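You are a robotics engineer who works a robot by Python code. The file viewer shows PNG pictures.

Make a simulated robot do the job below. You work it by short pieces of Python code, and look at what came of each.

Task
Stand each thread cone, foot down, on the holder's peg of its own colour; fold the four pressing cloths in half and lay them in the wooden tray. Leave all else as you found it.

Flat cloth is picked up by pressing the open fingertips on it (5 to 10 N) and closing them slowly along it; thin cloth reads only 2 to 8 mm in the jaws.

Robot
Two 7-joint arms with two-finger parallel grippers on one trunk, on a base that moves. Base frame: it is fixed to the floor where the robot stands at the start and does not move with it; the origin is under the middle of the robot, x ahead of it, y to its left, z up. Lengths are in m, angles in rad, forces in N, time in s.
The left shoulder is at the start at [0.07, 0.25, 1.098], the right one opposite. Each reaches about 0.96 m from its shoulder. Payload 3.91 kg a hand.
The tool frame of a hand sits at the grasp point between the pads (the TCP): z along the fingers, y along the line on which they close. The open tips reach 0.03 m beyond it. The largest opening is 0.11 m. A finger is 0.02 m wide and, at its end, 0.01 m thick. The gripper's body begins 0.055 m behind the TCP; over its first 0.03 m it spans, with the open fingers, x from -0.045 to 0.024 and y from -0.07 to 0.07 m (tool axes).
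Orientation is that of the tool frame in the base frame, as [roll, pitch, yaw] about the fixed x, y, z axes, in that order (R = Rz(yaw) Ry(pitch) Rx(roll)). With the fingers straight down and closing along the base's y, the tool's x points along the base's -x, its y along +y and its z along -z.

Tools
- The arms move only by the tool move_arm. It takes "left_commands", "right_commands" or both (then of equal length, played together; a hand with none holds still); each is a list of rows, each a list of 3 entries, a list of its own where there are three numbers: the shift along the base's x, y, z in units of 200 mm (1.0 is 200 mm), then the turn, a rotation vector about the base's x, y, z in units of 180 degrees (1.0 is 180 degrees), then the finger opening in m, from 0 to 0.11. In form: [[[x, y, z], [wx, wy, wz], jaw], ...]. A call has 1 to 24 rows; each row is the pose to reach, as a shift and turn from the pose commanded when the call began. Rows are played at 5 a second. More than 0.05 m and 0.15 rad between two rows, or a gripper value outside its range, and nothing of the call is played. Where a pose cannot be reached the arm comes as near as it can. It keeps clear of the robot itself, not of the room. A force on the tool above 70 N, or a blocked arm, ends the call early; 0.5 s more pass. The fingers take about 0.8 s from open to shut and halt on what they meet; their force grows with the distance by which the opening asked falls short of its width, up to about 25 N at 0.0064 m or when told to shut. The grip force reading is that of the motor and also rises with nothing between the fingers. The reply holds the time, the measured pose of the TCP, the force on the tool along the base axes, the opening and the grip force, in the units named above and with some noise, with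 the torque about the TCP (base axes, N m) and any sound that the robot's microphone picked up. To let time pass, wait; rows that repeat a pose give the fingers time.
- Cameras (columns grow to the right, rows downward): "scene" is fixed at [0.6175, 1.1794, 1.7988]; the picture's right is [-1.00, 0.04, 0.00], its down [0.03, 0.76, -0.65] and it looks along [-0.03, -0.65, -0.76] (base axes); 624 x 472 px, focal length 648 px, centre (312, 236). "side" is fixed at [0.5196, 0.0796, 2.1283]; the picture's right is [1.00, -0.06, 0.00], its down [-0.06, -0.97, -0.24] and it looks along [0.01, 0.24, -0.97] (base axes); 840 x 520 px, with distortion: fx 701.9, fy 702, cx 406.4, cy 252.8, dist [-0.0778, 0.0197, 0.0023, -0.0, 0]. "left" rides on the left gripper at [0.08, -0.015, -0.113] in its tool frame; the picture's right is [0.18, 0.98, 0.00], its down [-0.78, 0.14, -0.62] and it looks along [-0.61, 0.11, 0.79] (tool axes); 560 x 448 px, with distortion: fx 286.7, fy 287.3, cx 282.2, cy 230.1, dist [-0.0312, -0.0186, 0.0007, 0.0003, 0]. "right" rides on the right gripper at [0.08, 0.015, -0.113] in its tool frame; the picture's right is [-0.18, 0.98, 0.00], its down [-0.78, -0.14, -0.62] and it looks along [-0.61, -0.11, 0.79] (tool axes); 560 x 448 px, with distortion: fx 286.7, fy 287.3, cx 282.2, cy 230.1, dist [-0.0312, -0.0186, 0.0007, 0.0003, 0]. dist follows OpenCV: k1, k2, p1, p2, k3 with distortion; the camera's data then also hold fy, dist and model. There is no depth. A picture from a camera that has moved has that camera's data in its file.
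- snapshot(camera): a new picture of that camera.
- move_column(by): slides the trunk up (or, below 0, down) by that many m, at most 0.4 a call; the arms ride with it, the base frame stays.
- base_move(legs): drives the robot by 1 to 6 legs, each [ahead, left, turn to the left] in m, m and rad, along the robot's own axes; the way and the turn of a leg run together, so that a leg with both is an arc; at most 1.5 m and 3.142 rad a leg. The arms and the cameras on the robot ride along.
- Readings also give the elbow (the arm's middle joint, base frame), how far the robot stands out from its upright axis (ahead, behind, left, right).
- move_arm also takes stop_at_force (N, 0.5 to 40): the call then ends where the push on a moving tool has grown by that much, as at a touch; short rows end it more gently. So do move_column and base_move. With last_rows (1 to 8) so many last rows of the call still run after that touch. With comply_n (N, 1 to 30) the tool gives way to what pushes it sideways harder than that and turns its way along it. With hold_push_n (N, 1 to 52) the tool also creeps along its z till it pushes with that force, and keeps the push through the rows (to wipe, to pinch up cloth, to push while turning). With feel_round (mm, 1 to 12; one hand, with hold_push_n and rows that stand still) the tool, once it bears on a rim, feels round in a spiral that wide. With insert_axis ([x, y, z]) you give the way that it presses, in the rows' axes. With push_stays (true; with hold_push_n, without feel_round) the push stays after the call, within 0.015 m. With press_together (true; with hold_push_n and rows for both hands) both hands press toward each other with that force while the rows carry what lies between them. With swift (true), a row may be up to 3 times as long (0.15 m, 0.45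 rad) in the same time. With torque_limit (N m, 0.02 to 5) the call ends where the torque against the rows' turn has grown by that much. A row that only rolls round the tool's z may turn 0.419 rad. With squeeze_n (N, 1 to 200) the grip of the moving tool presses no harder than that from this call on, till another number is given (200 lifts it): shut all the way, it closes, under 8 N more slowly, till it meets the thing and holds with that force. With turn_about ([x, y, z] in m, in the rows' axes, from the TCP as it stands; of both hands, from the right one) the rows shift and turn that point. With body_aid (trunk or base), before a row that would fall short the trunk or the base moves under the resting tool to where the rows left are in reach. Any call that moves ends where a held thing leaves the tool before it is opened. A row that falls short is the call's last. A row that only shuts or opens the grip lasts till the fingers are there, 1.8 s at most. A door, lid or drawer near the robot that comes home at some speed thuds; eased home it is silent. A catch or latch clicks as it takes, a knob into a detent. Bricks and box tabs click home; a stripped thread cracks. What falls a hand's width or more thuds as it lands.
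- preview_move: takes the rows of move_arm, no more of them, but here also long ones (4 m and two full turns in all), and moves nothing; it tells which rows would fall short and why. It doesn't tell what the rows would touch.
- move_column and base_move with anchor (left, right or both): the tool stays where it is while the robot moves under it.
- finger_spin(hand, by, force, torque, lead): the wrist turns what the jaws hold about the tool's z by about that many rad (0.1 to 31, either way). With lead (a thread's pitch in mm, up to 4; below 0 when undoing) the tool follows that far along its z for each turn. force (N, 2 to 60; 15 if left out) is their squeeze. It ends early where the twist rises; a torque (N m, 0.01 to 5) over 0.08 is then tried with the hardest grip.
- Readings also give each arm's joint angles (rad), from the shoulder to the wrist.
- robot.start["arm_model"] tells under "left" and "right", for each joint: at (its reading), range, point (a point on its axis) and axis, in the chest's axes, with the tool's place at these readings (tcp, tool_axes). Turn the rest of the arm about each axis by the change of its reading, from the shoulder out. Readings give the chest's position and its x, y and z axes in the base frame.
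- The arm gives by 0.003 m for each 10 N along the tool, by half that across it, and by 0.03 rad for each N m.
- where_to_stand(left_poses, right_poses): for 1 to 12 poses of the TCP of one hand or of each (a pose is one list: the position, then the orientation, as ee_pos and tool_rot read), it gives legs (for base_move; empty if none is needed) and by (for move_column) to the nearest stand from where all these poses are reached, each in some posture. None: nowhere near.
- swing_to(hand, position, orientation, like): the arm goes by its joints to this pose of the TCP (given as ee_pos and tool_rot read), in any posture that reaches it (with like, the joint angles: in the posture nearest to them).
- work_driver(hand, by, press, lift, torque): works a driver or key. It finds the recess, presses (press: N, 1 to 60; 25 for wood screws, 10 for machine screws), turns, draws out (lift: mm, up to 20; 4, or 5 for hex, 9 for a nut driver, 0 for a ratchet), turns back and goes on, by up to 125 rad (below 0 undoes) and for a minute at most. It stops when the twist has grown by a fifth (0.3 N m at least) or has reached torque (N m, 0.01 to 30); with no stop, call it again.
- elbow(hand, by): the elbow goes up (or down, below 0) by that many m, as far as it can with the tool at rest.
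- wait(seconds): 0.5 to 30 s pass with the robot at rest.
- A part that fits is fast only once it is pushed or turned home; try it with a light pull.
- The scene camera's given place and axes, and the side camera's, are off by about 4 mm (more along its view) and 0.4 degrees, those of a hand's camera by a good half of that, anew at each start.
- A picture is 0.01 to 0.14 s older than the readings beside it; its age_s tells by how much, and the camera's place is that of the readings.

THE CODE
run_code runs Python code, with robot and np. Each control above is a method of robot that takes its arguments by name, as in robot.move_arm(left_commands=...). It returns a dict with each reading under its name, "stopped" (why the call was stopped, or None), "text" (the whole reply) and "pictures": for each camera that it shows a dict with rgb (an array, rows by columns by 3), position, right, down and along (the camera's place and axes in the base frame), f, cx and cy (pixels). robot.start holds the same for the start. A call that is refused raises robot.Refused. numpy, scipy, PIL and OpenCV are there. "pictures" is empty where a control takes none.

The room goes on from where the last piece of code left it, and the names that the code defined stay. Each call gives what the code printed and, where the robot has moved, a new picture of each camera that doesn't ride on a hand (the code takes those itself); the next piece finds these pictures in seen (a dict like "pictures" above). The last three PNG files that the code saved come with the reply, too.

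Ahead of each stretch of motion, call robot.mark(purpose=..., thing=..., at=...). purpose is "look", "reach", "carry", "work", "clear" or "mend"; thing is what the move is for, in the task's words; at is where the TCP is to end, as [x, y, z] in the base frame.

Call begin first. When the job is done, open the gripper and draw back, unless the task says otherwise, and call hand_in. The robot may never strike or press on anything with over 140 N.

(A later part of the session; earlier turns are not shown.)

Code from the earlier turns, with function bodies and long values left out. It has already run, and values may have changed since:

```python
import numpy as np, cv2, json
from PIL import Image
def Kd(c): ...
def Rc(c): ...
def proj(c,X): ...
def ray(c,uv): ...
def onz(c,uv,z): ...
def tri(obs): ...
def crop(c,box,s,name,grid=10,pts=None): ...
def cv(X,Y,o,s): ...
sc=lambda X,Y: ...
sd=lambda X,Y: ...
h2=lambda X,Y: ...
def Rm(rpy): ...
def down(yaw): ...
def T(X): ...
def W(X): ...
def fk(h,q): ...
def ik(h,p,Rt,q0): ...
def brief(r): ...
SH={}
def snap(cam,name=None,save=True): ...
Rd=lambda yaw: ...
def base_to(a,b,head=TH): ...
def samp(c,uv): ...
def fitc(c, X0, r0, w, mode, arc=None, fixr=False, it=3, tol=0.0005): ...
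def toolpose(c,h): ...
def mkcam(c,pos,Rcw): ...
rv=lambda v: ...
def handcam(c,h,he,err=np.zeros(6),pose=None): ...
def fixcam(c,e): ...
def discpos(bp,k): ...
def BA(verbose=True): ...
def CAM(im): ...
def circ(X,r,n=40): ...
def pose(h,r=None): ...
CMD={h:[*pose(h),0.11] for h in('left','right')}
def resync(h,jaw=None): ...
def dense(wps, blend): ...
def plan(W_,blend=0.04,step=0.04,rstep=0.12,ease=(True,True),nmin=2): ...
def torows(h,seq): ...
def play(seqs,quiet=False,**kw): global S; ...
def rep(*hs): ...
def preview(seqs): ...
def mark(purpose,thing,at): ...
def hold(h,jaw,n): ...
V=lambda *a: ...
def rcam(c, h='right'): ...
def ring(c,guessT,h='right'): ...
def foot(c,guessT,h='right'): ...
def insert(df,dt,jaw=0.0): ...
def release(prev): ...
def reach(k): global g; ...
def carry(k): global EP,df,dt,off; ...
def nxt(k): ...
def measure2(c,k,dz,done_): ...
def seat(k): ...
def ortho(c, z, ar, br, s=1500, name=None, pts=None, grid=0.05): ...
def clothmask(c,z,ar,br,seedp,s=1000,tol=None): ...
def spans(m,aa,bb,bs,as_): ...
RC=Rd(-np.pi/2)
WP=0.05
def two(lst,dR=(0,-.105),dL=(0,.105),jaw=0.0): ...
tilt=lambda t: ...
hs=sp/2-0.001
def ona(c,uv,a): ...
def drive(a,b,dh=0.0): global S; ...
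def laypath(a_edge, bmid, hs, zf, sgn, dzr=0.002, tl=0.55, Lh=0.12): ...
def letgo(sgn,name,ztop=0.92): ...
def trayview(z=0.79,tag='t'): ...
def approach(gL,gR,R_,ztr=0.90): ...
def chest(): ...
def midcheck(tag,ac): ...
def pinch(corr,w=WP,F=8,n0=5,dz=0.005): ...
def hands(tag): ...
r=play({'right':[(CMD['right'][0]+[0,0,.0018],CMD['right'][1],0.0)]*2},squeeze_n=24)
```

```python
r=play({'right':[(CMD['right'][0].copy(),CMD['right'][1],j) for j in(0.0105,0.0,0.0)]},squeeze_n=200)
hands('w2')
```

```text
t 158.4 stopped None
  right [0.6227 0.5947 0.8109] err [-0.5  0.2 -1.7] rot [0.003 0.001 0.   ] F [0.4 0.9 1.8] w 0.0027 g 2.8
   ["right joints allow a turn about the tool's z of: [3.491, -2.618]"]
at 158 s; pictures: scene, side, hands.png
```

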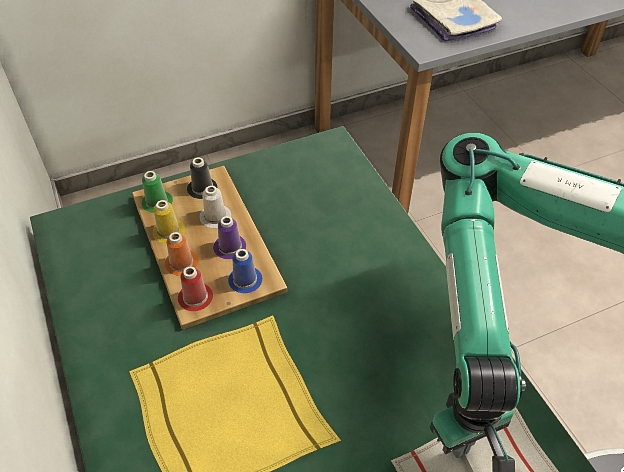

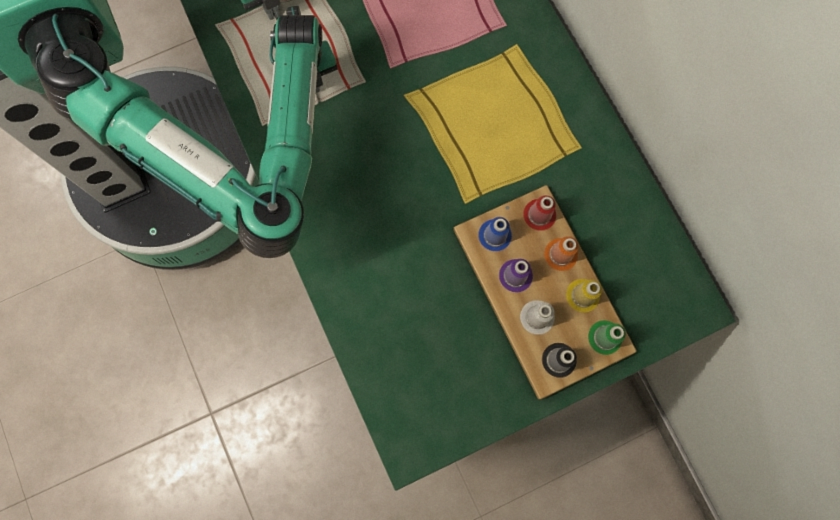

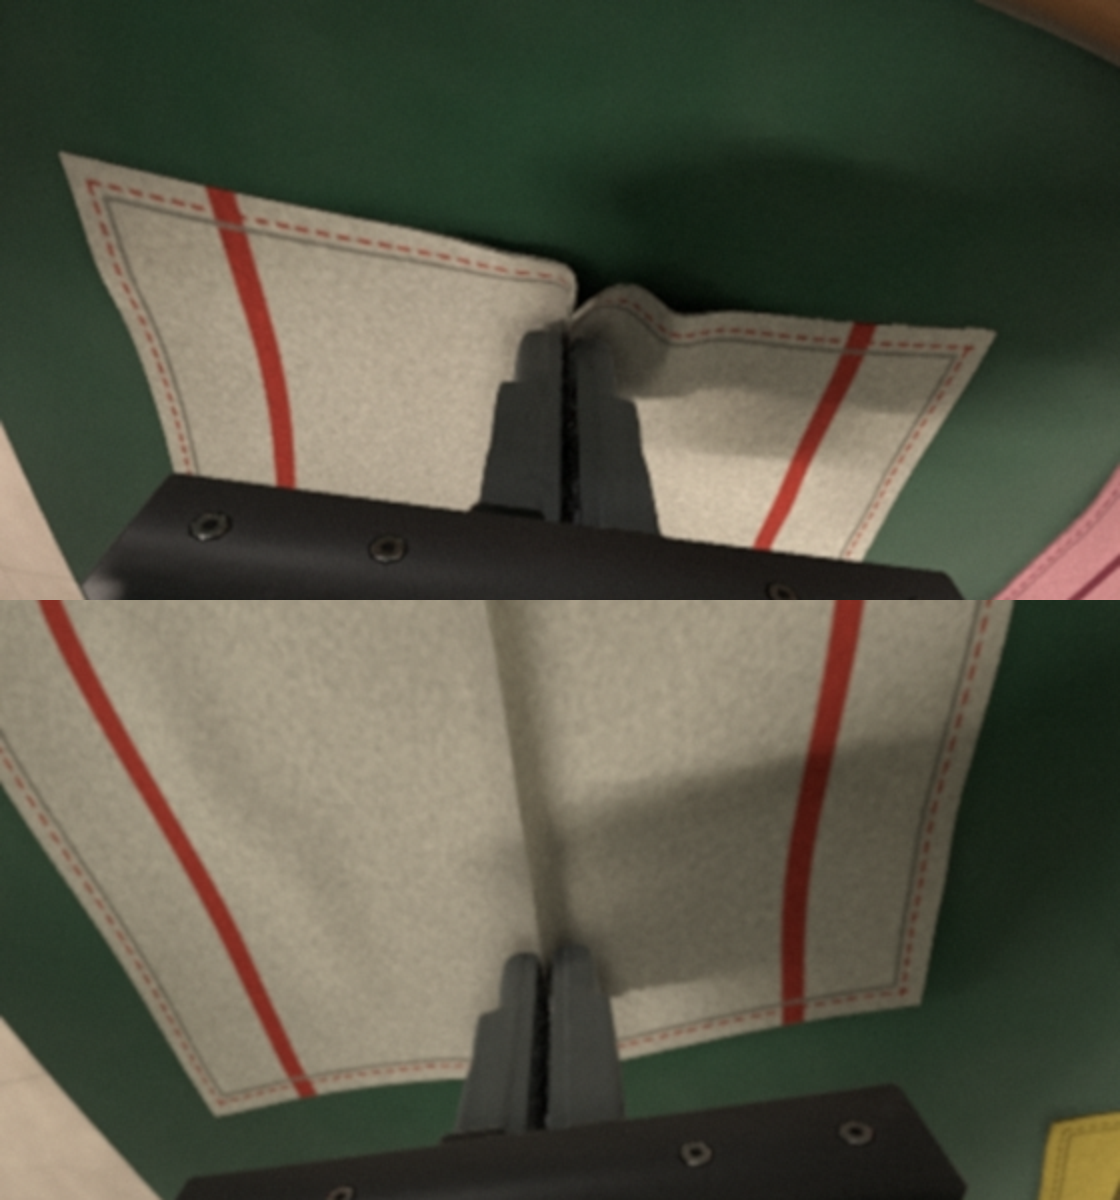

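```python
def lift(name,z=0.98,step=.022):
    global hs
    pl=CMD['left'][0].copy();pr=CMD['right'][0].copy();sp=np.linalg.norm((pl-pr)[:2]);mid=(pl+pr)/2
    hs=sp/2-0.001
    eL=V(mid[0],mid[1]+hs,z);eR=V(mid[0],mid[1]-hs,z+.001)
    sq=plan({'left':[(eL,RC,0)],'right':[(eR,RC,0)]},step=step)
    mark('work',name,eR);play(sq);print('hs',hs)
lift('white pressing cloth');hands('w3')
```

```text
t 161.4 stopped None
  left [0.6196 0.7939 0.9772] err [ 1.7  0.5 -2.8] rot [ 0.003 -0.005 -0.   ] F [-0.3  0.4 -0.3] w 0.0022 g 24.8
  right [0.6179 0.5946 0.9773] err [ 0.1 -0.7 -3.7] rot [0.002 0.009 0.002] F [0.  0.3 0. ] w 0.0022 g 24.7
   ["left joints allow a turn about the tool's z of: [3.142, -3.491]", "right joints allow a turn about the tool's z of: [3.316, -2.443]"]
hs 0.09905394794809445
at 162 s; pictures: scene, side, hands.png
```

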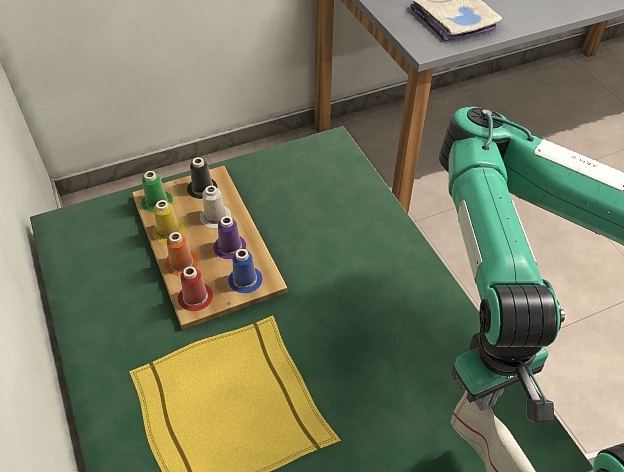

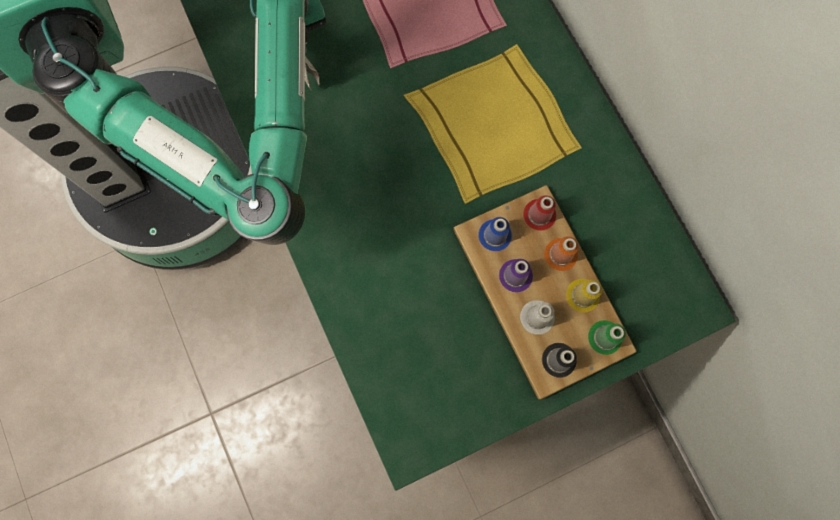

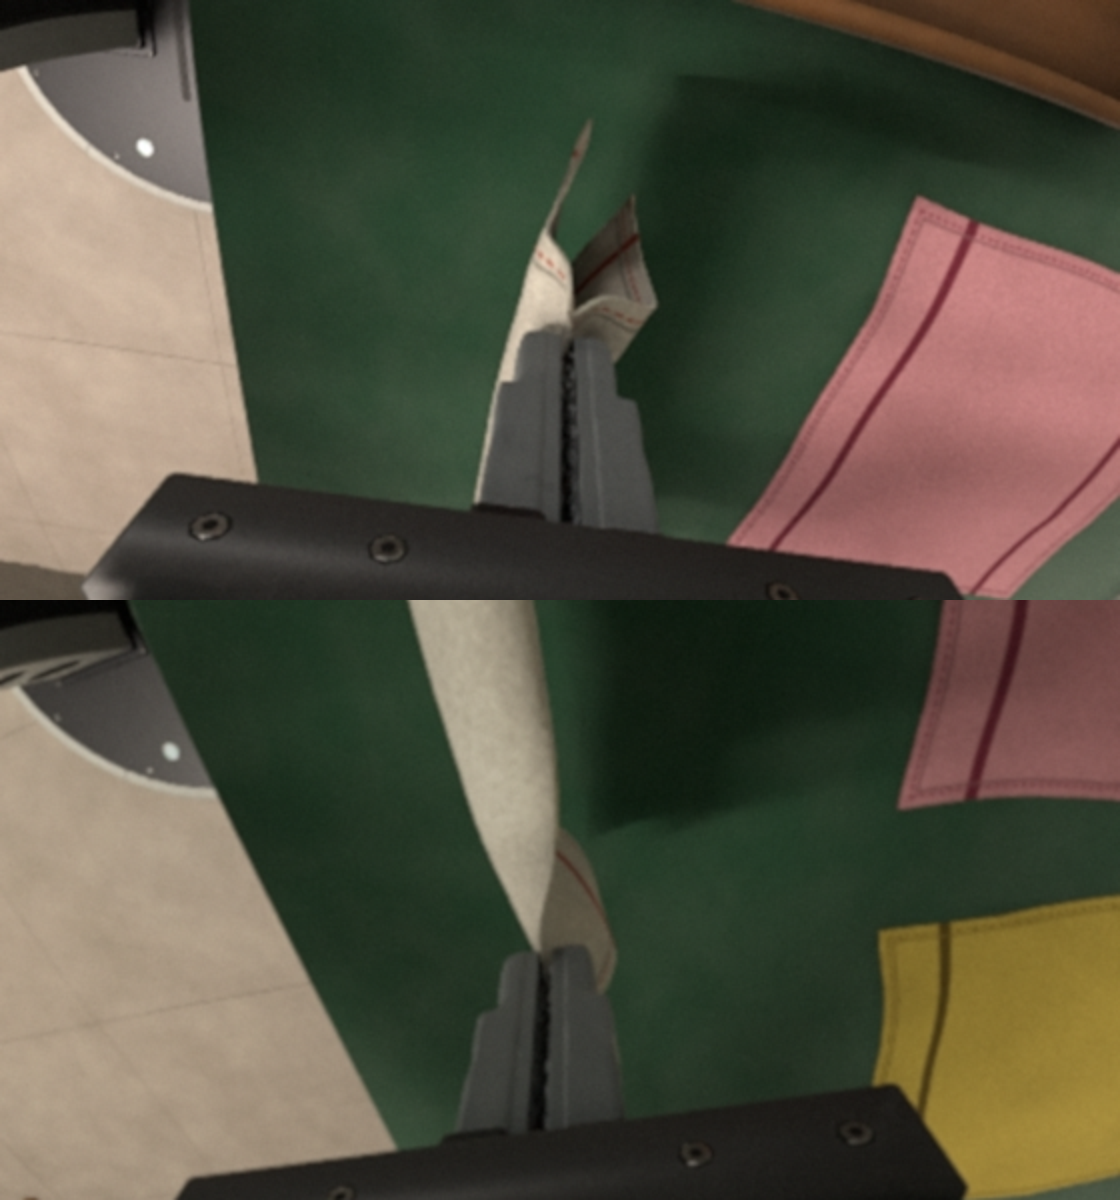

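```python
def carry_lay(name,a_edge,bmid,zf,sgn,zc=0.985,dzr=0.001,go=True):
    wp=laypath(a_edge,bmid,hs,zf,sgn,dzr=dzr)
    first={h:[(V(*w[0][0][:2],max(zc-.015,w[0][0][2]+.012)),RC,0.0)] for h,w in wp.items()}
    mid={h:[((CMD[h][0]+first[h][0][0])/2*V(1,1,0)+V(0,0,zc+.005),RC,0.0)]+first[h] for h in wp}
    s1=plan(mid,blend=.1,step=.032)
    save={h:list(CMD[h]) for h in CMD}
    for h in wp: CMD[h]=list(s1[h][-1])
    s2=plan(wp,blend=.015,step=.018,rstep=.08)
    for h in wp: CMD[h]=save[h]
    al={h:s1[h]+s2[h] for h in wp};n=len(al['left']);idx=np.unique(np.linspace(0,n-1,min(n,24)).round().astype(int))
    pv=robot.preview_move(**{h+'_commands':torows(h,[q[i] for i in idx]) for h,q in al.items()})['text'];print(pv)
    if not go or 'every row' not in pv: return
    mark('carry',name,s2['right'][-1][0]);r=play(s1)
    if r['stopped']: return
    play(s2)
carry_lay('white pressing cloth',0.866,1.065,0.787,-1)
hands('w4')
ortho(rcam(SH['Lw4'],'left'),0.79,(0.66,0.92),(1.08,1.26),3500,'a.png');ortho(rcam(SH['Rw4'],'right'),0.79,(0.66,0.92),(0.87,1.06),3500,'b.png')
```

```text
every row is in reach
t 167.0 stopped None
  left [0.8797 1.1653 0.9674] err [ 1.7  1.3 -3.6] rot [ 0.002 -0.004 -0.002] F [-0.2  0.2  0. ] w 0.0022 g 24.6
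  right [0.878  0.9658 0.9679] err [ 0.  -0.2 -4.1] rot [-0.005  0.007  0.002] F [-0.3  0.6  0. ] w 0.0022 g 24.6
   ["left joints allow a turn about the tool's z of: [1.92, -4.014]", "right joints allow a turn about the tool's z of: [3.665, -2.269]"]
t 170.6 stopped None
  left [0.7306 1.1645 0.8227] err [ 1.2  0.4 -2.9] rot [ 0.002  0.001 -0.006] F [-0.3  0.1  0. ] w 0.0022 g 24.4
  right [0.7282 0.9656 0.8225] err [-1.1 -0.4 -4.1] rot [-0.009  0.01   0.003] F [-0.3  0.6 -1.3] w 0.0022 g 25.5
   ["left joints allow a turn about the tool's z of: [2.967, -3.491]", "right joints allow a turn about the tool's z of: [3.316, -3.491]"]
at 171 s; pictures: scene, side, hands.png, a.png, b.png
```

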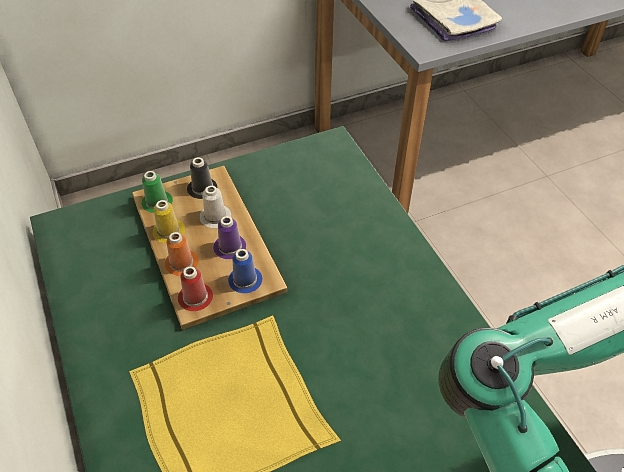

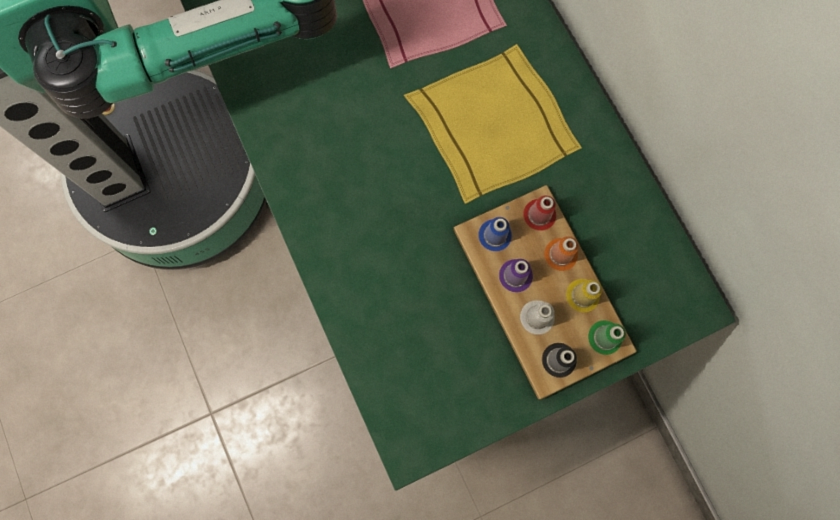

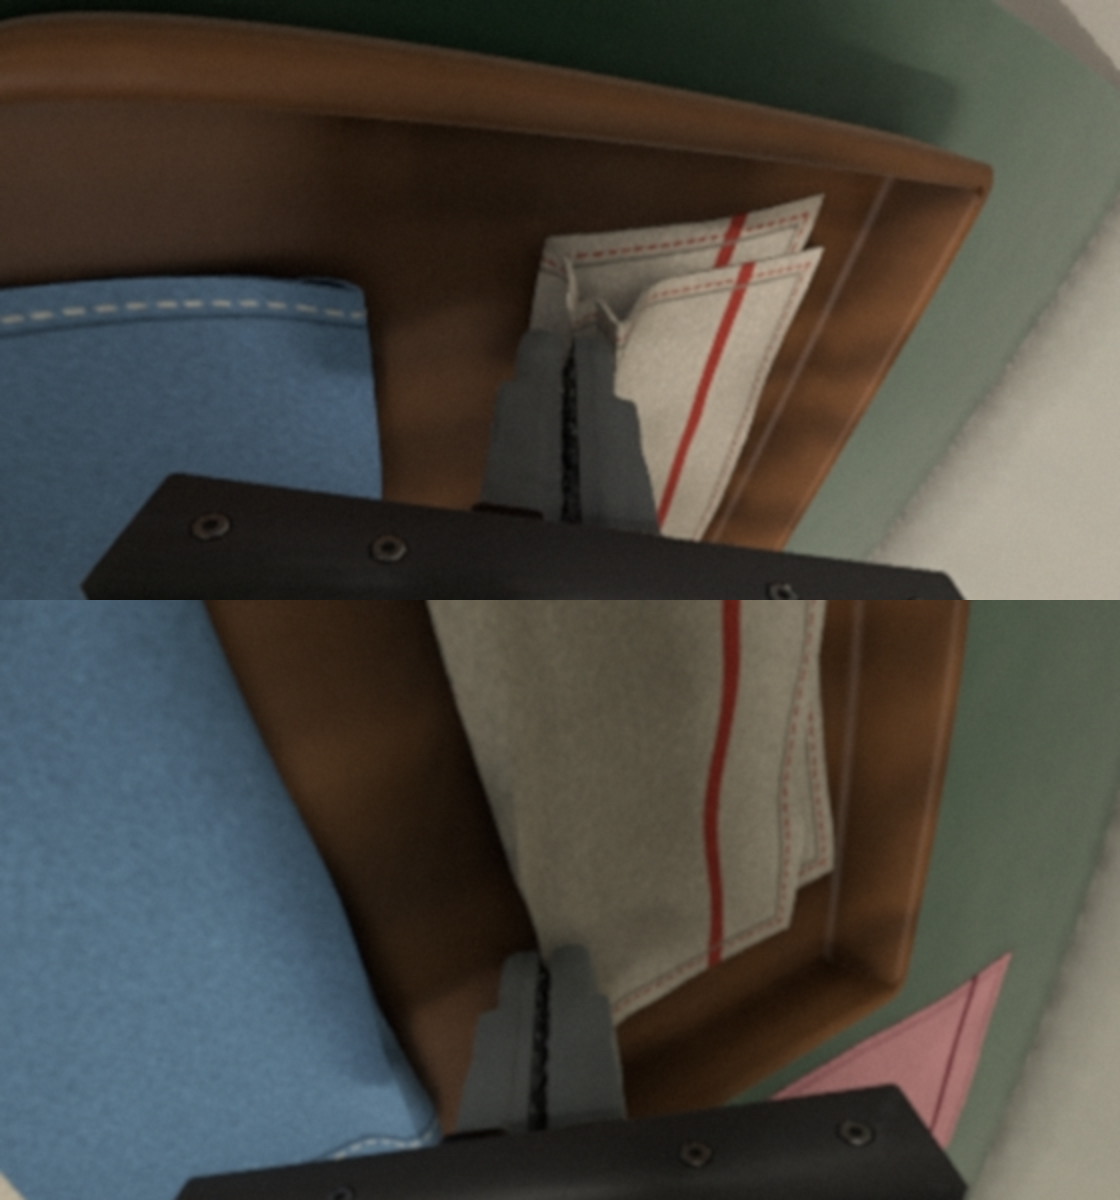

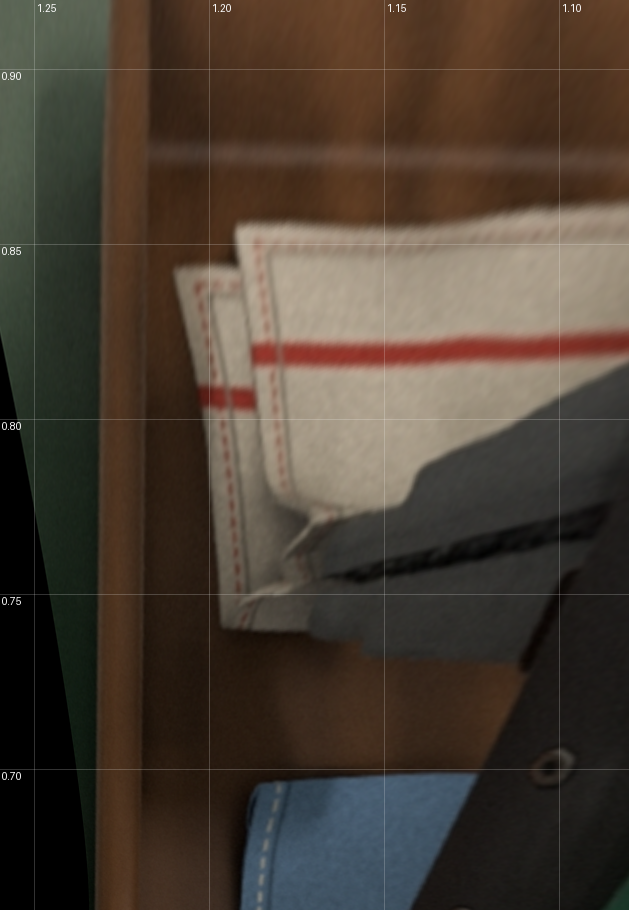

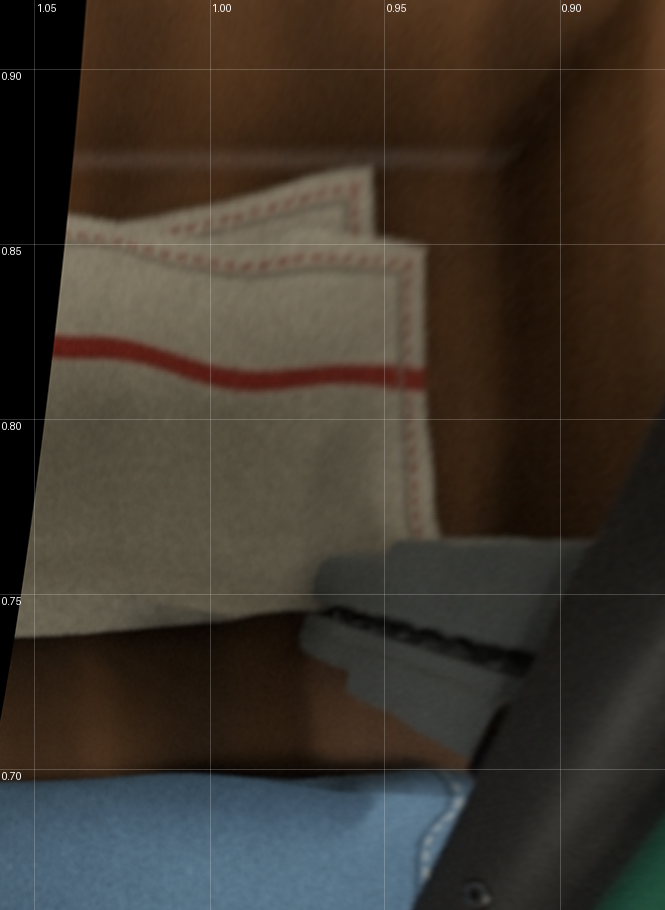

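```python
for h in CMD: resync(h)
letgo(-1,'white pressing cloth',ztop=0.90);trayview(tag='w5')
```

```text
t 173.4 stopped None
  left [0.7341 1.1648 0.9002] err [0.6 0.3 0.2] rot [ 0.002 -0.004  0.   ] F [-0.2  0.2 -0.2] w 0.0486 g 0.1
  right [0.7315 0.9656 0.9002] err [0.2 0.  0.2] rot [ 0.006 -0.004 -0.   ] F [-0.2  0.4  0. ] w 0.0491 g 0.1
   ["left joints allow a turn about the tool's z of: [2.269, -3.665]", "right joints allow a turn about the tool's z of: [3.142, -2.793]"]
at 173 s; pictures: scene, side, hands.png, tray.png
```

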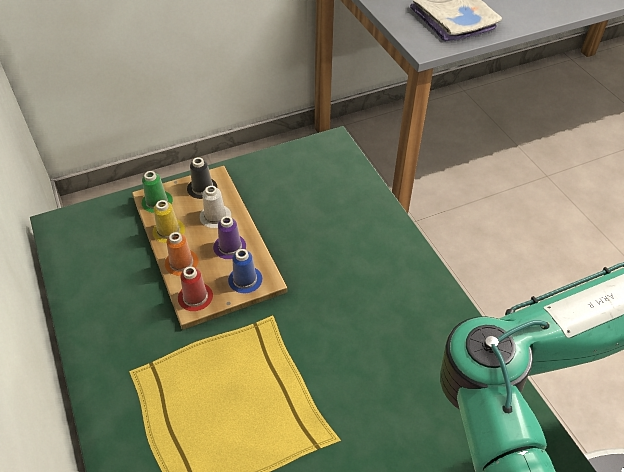

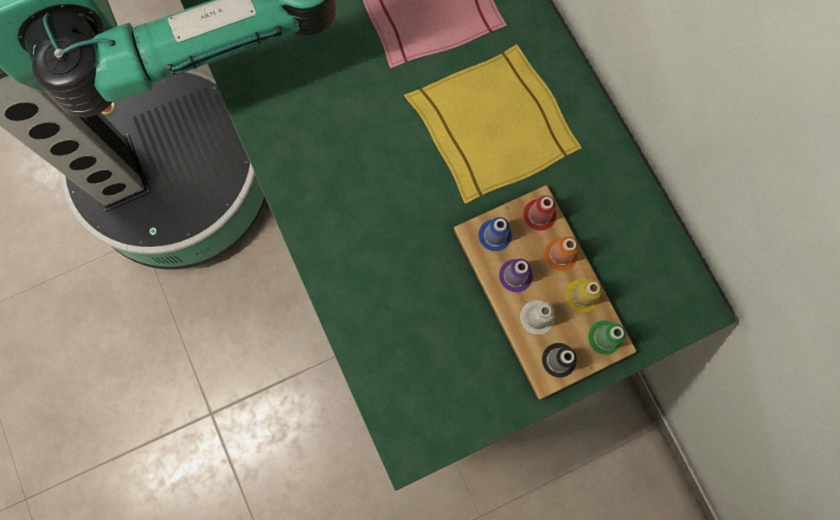

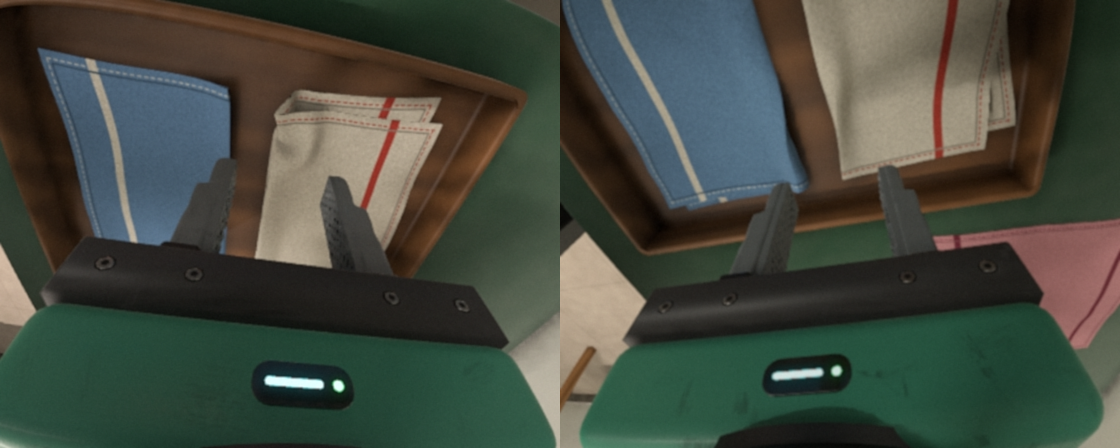

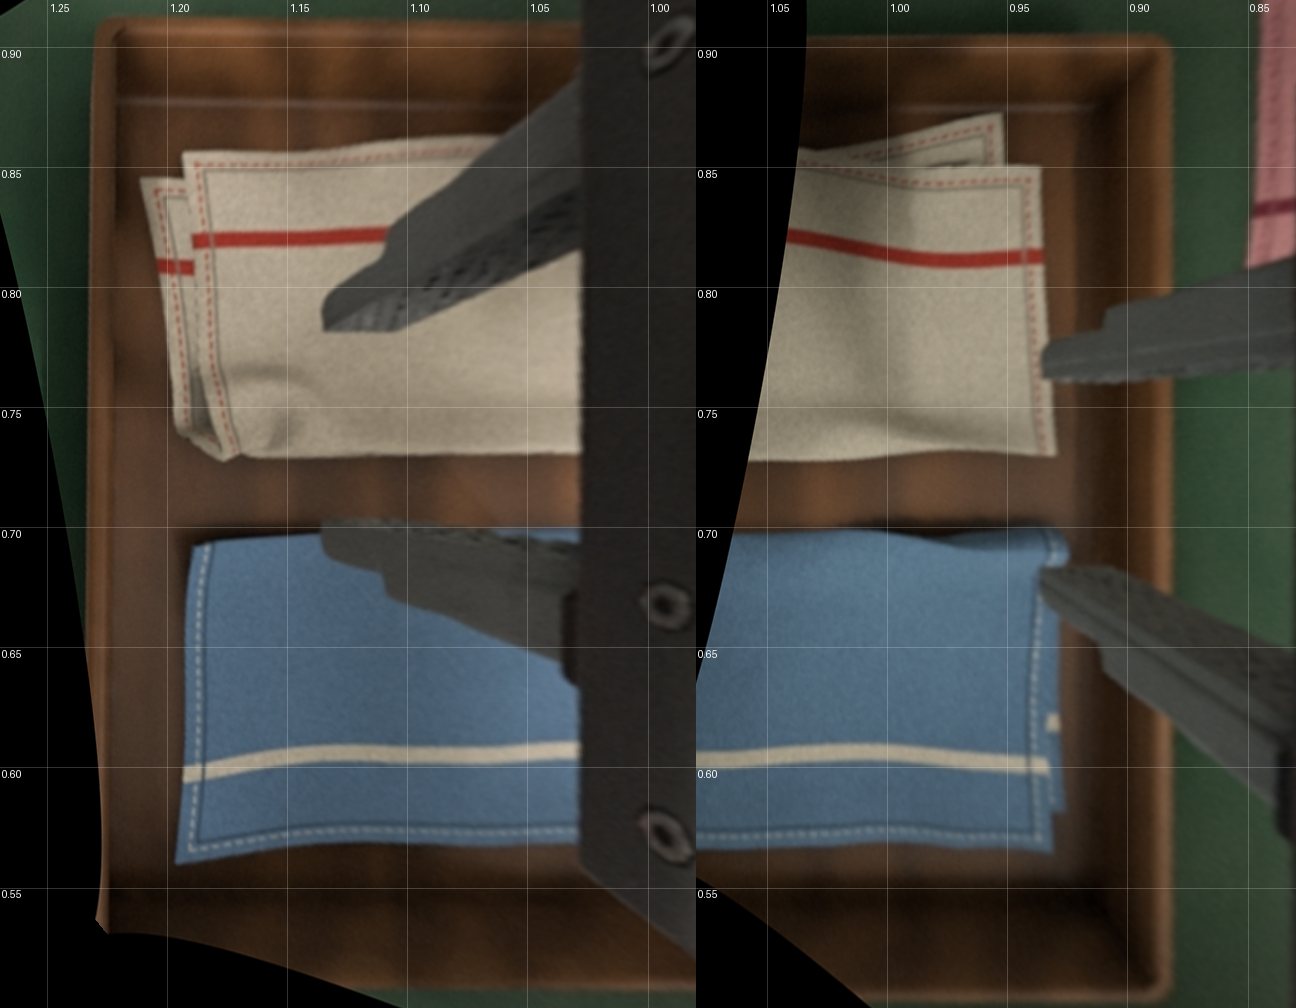

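```python
tL=V(0.820,1.165,0.829);tR=V(0.815,0.964,0.830)
sq=plan({h:[(t_+[0,0,.03],RC,.025),(t_,RC,.025)] for h,t_ in(('left',tL),('right',tR))},blend=.03,step=.03)
mark('mend','white pressing cloth',tR);play(sq)
dL=V(-0.006,0.018,0);dR=V(0.021,0.013,0)
def slide(dL,dR,n0,n1,F=3,dz=0.003):
    sq={}
    for h,d in(('left',dL),('right',dR)):
        p,R_,j=CMD[h]
        sq[h]=[(p-V(0,0,dz),R_,j)]*n0+[(p-V(0,0,dz)+d*(i+1)/n1,R_,j) for i in range(n1)]
    return play(sq,hold_push_n=F)
def corners(tag,z=0.79,ar=(0.70,0.90)):
    cl=snap('left','L'+tag,save=False);cr=snap('right','R'+tag,save=False)
    ortho(rcam(cl,'left'),z,ar,(1.11,1.25),4000,'a.png');ortho(rcam(cr,'right'),z,ar,(0.90,1.05),4000,'b.png')
    a_,b_=Image.open('a.png'),Image.open('b.png');I=Image.new('RGB',(a_.width+b_.width,a_.height));I.paste(a_,(0,0));I.paste(b_,(a_.width,0))
    import os;os.remove('a.png');os.remove('b.png');I.save(tag+'.png')
corners('w6')
r=slide(dL*.55,dR*.55,5,4);print([l for l in r['text'].split('\n') if 'mean' in l])
corners('w7')
```

```text
t 176.1 stopped None
  left [0.8204 1.1654 0.8286] err [ 0.4  0.4 -0.4] rot [ 0.007 -0.004 -0.   ] F [-0.2  0.2 -0.1] w 0.0266 g 0.1
  right [0.8161 0.9642 0.8306] err [1.1 0.2 0.6] rot [0.003 0.    0.   ] F [-0.2  0.2  0.1] w 0.0238 g 0.0
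   ["left joints allow a turn about the tool's z of: [2.094, -3.84]", "right joints allow a turn about the tool's z of: [3.491, -2.443]"]
t 178.4 stopped None
  left [0.8173 1.1747 0.8165] err [0. 0. 0.] rot [0. 0. 0.] F [ 0.4 -0.9  3.9] w 0.0238 g 0.3
  right [0.8274 0.9712 0.8181] err [0. 0. 0.] rot [0. 0. 0.] F [-0.7  0.1  2.4] w 0.0238 g 0.0
   ["left joints allow a turn about the tool's z of: [2.094, -3.84]", "right joints allow a turn about the tool's z of: [3.491, -2.443]"]
[]
at 178 s; pictures: scene, side, w6.png, w7.png
```

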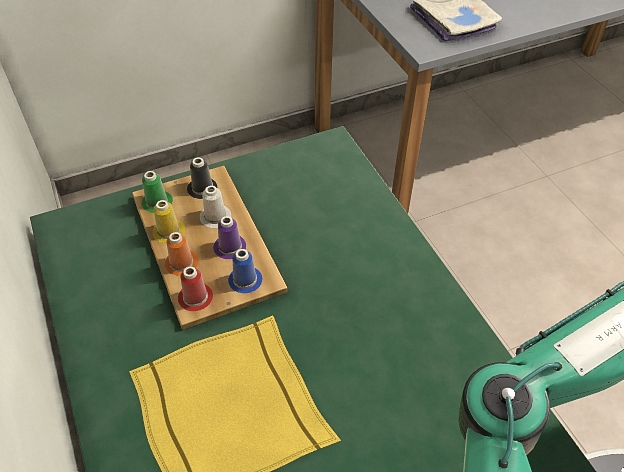

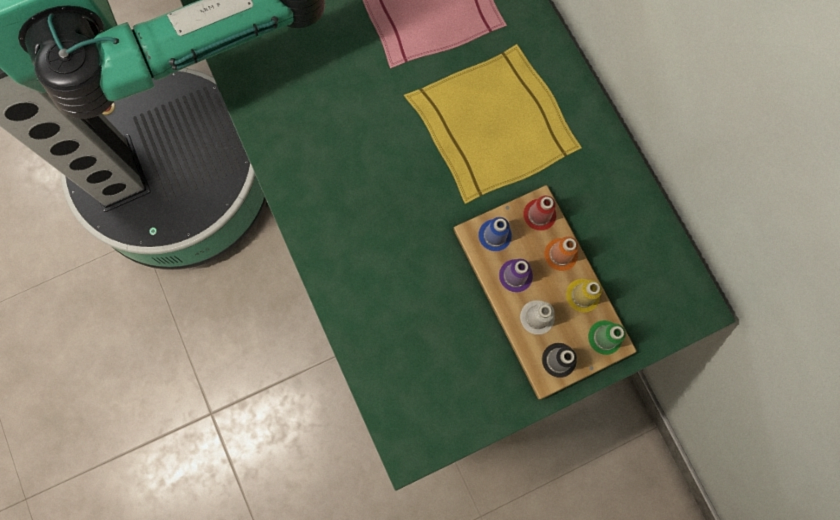

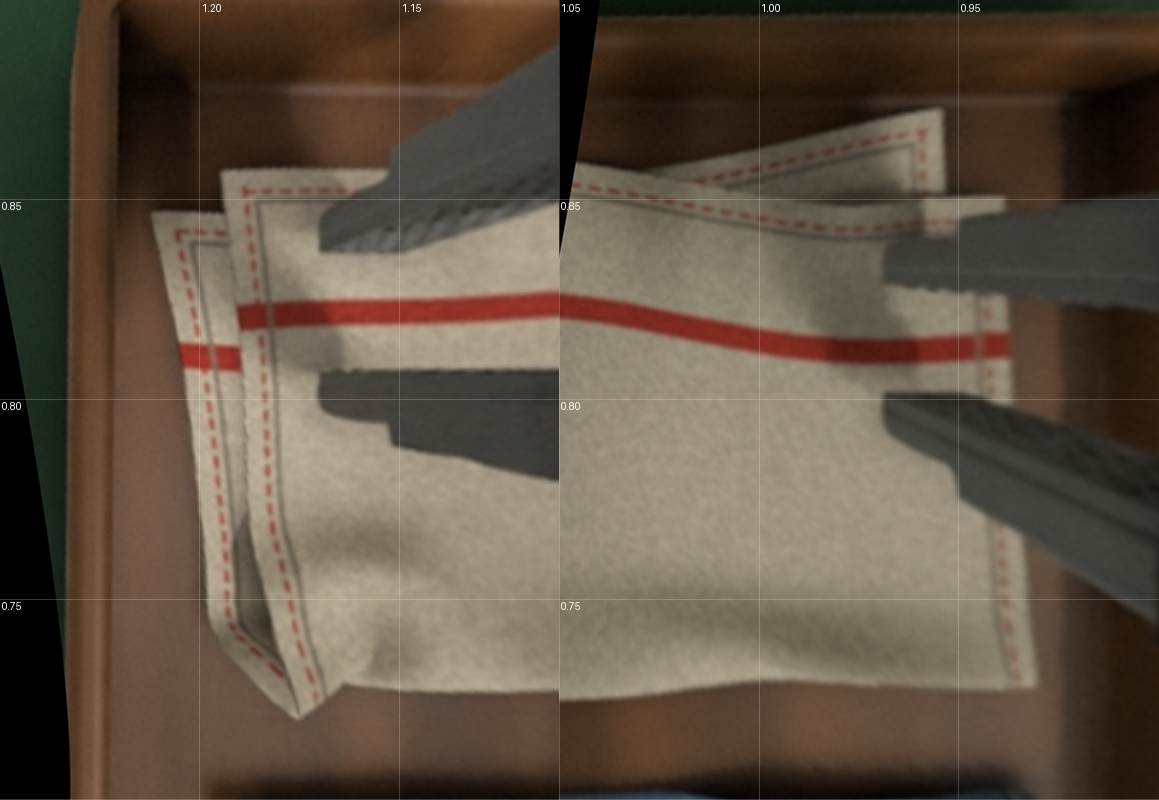

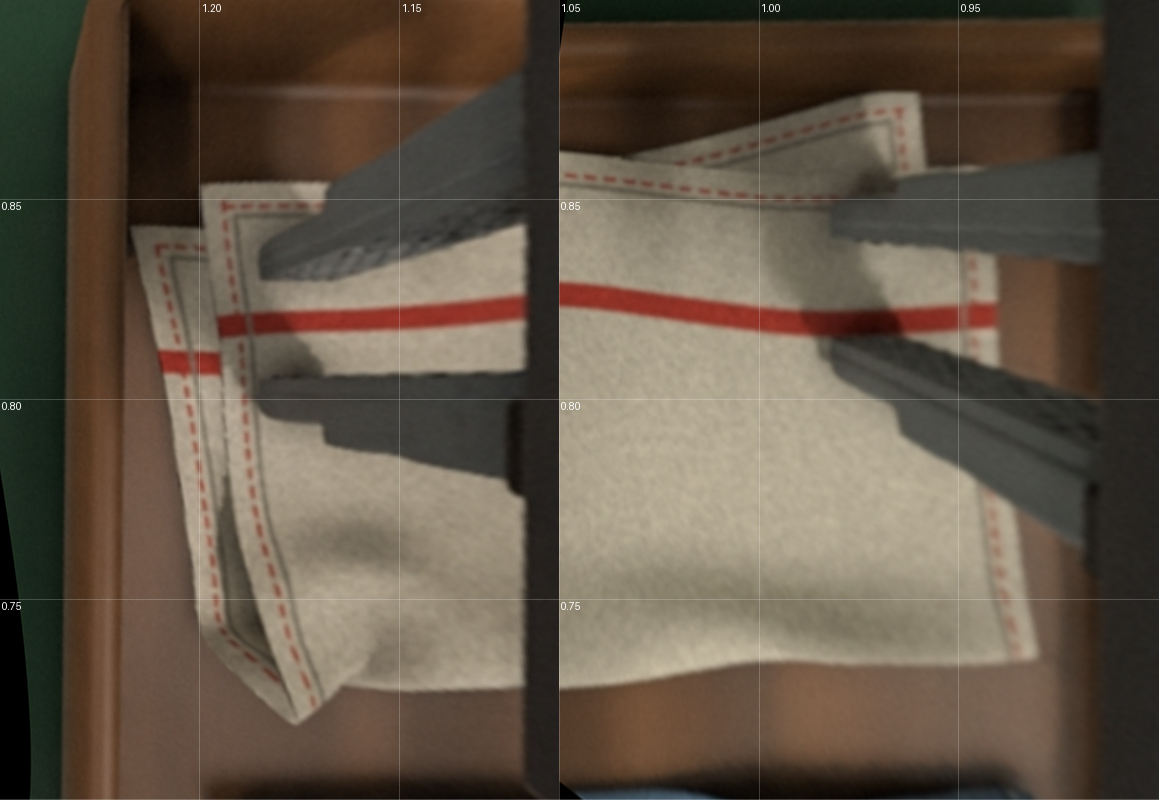

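```python
r=slide(V(0.003,-0.008,0),V(-0.011,-0.014,0),1,5,dz=0.0)
sq=plan({h:[(CMD[h][0]+[0,0,.03],RC,.025),(V(CMD[h][0][0]-.01,CMD[h][0][1],0.90),RC,WP)] for h in('left','right')},blend=.02,step=.035)
mark('clear','white pressing cloth',sq['right'][-1][0]);play(sq)
trayview(tag='w8')
```

```text
t 180.0 stopped None
  left [0.8205 1.167  0.8165] err [0. 0. 0.] rot [0. 0. 0.] F [-0.4 -0.6  2.9] w 0.0236 g 0.0
  right [0.8165 0.9574 0.8182] err [0. 0. 0.] rot [0. 0. 0.] F [0.3 2.6 2.9] w 0.0238 g 0.1
   ["left joints allow a turn about the tool's z of: [2.094, -3.84]", "right joints allow a turn about the tool's z of: [3.491, -2.443]"]
t 181.5 stopped None
  left [0.8103 1.1674 0.899 ] err [-0.3  0.4 -1. ] rot [-0.003 -0.002  0.008] F [0.  0.  0.1] w 0.0504 g 0.0
  right [0.8059 0.9572 0.8981] err [-0.6 -0.2 -1.9] rot [ 0.001 -0.002  0.   ] F [-0.2  0.3  0. ] w 0.0497 g 0.0
   ["left joints allow a turn about the tool's z of: [2.094, -3.84]", "right joints allow a turn about the tool's z of: [3.316, -2.618]"]
at 181 s; pictures: scene, side, hands.png, tray.png
```

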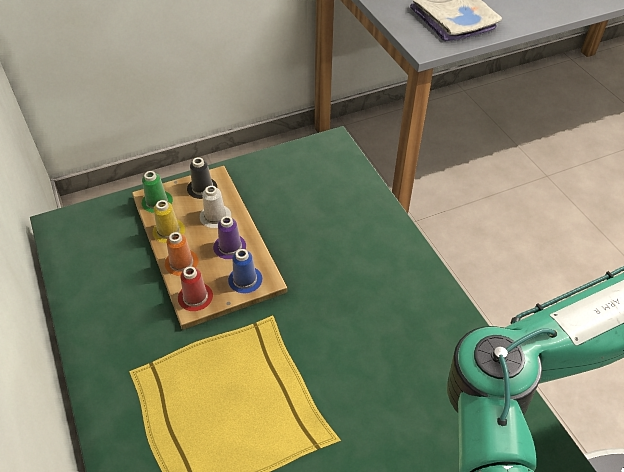

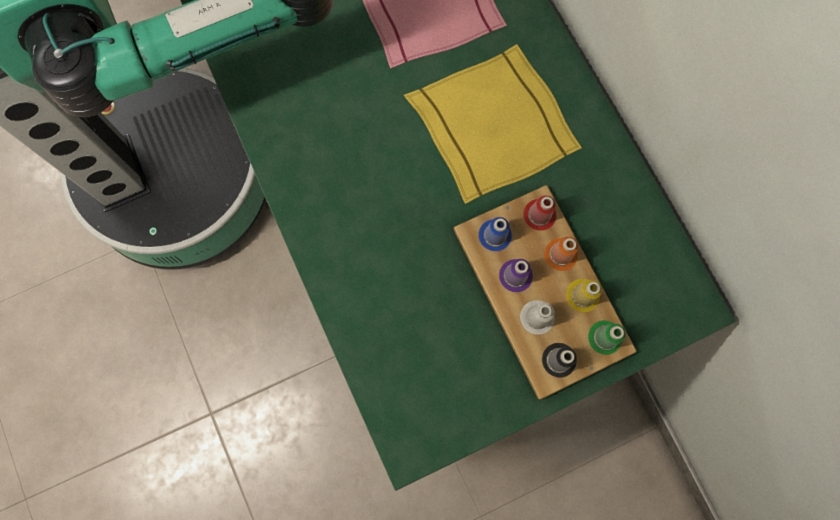

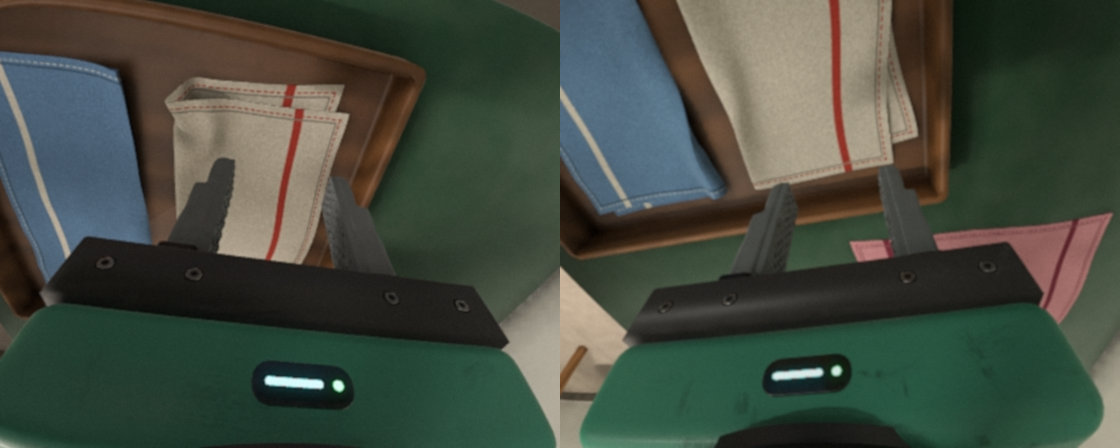

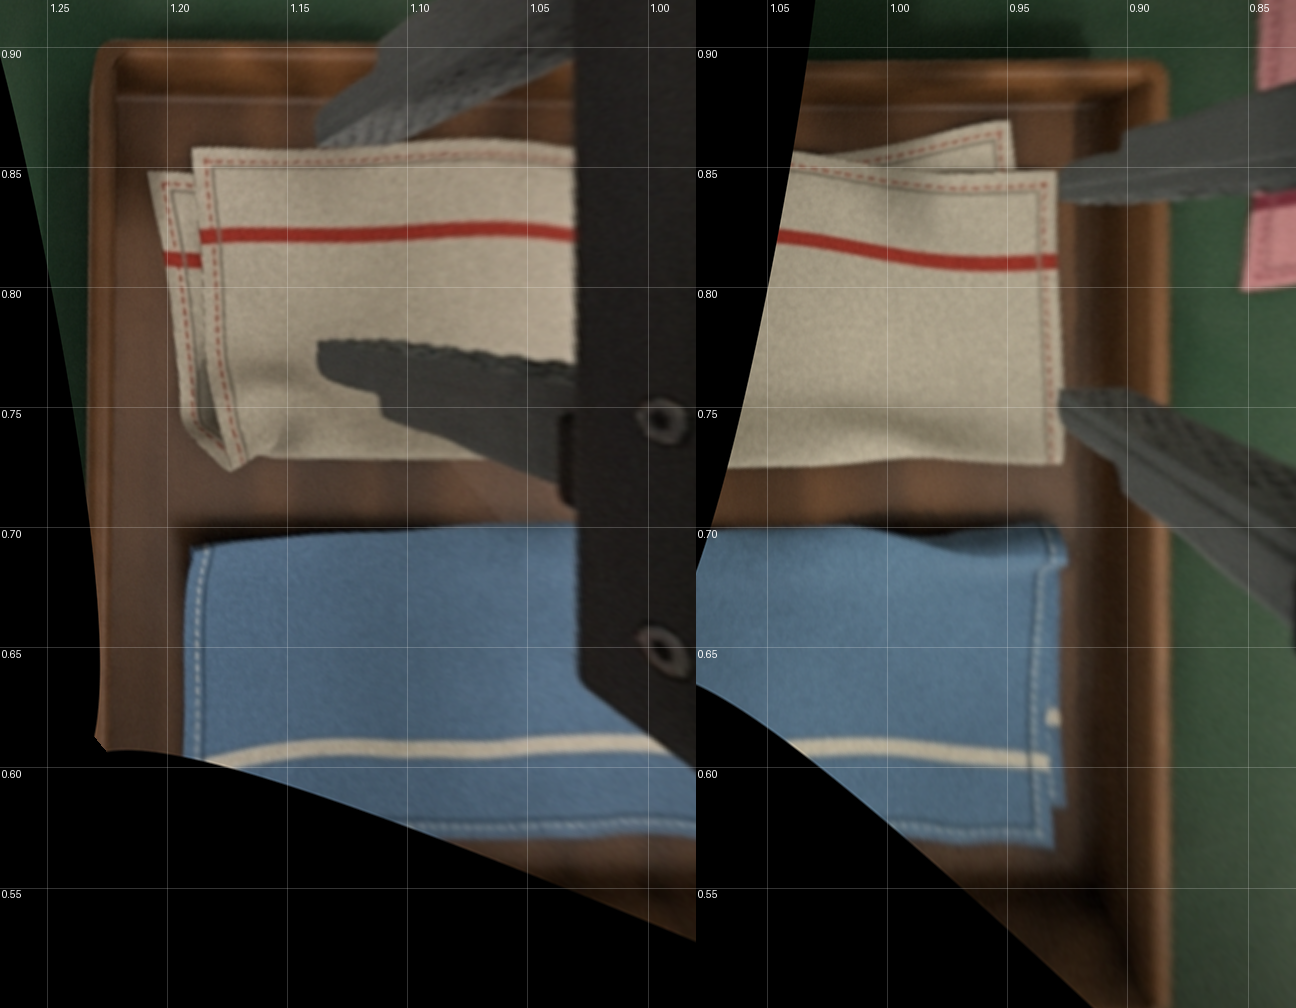

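```python
tR=V(0.826,0.929,0.828)
sq=plan({'right':[(tR+[0,0,.03],RC,.004),(tR,RC,.004)]},blend=.03,step=.03)
mark('mend','white pressing cloth',tR);play(sq)
c=snap('right','Rw9',save=False);p=pose('right')[0]
ortho(rcam(c),0.788,(0.70,0.92),(0.88,1.03),5000,'a.png',pts=[p+[x,y,0] for x in(-.012,.012) for y in(-.01,.01)],grid=0.01)
```

```text
t 182.8 stopped None
  right [0.8258 0.9292 0.8269] err [-0.2  0.2 -1.1] rot [-0.     0.004  0.   ] F [-0.1  0.2  0.2] w 0.0049 g 0.0
   ["right joints allow a turn about the tool's z of: [3.491, -2.443]"]
at 183 s; pictures: scene, side, a.png
```

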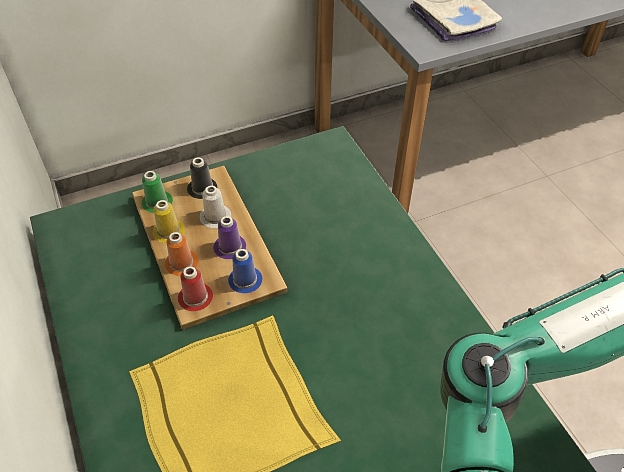

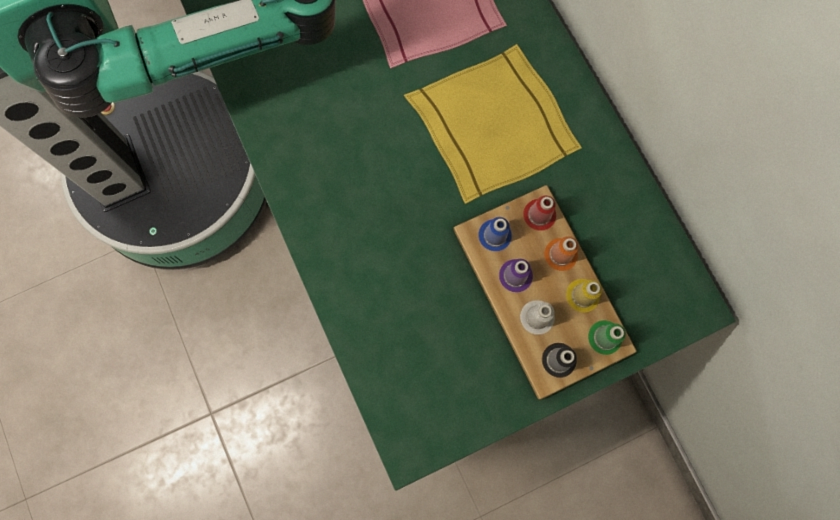

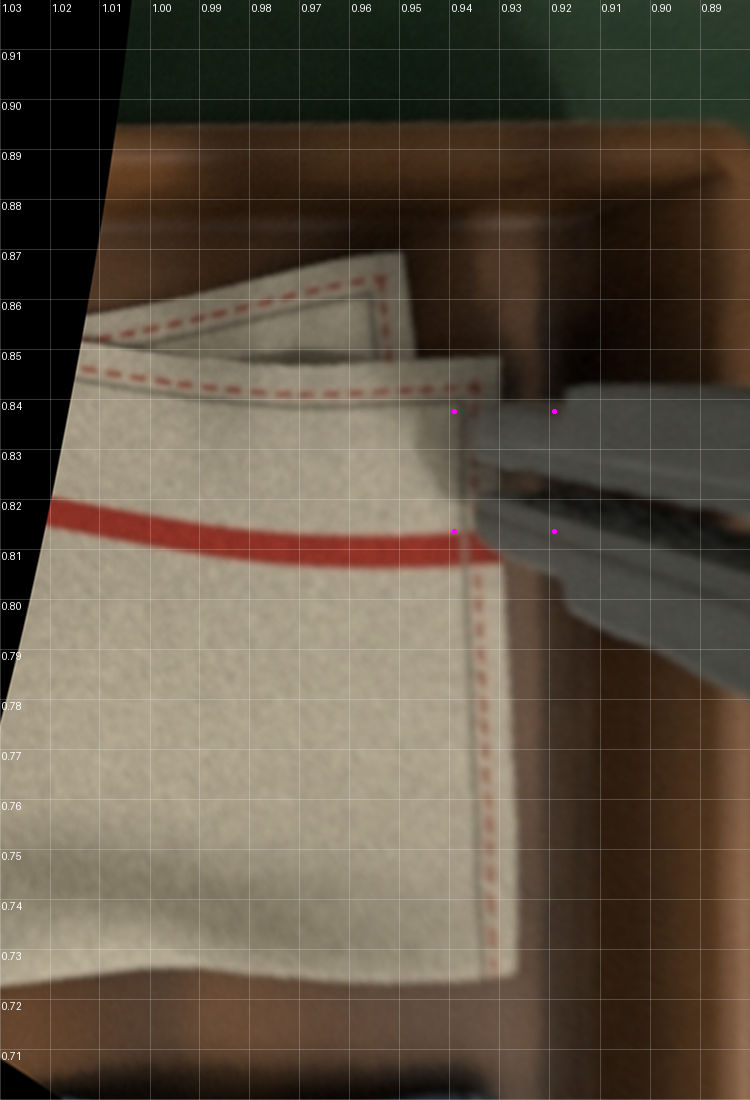

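```python
p,R_,j=CMD['right'];p=p+V(0.003,0,-0.006);d=V(0.021,0.007,0)
r=play({'right':[(p,R_,j)]*5+[(p+d*(i+1)/7,R_,j) for i in range(7)]},hold_push_n=3)
c=snap('right','Rw10',save=False);p=pose('right')[0]
ortho(rcam(c),0.788,(0.70,0.92),(0.88,1.03),4000,'a.png')
ortho(rcam(snap('left',save=False),'left'),0.788,(0.70,0.92),(1.03,1.25),4000,'b.png')
```

```text
t 185.5 stopped None
  right [0.8491 0.936  0.8168] err [0. 0. 0.] rot [0. 0. 0.] F [-1.  -0.4  3.1] w 0.004 g 0.0
   ["right joints allow a turn about the tool's z of: [3.491, -2.443]"]
at 186 s; pictures: scene, side, a.png, b.png
```

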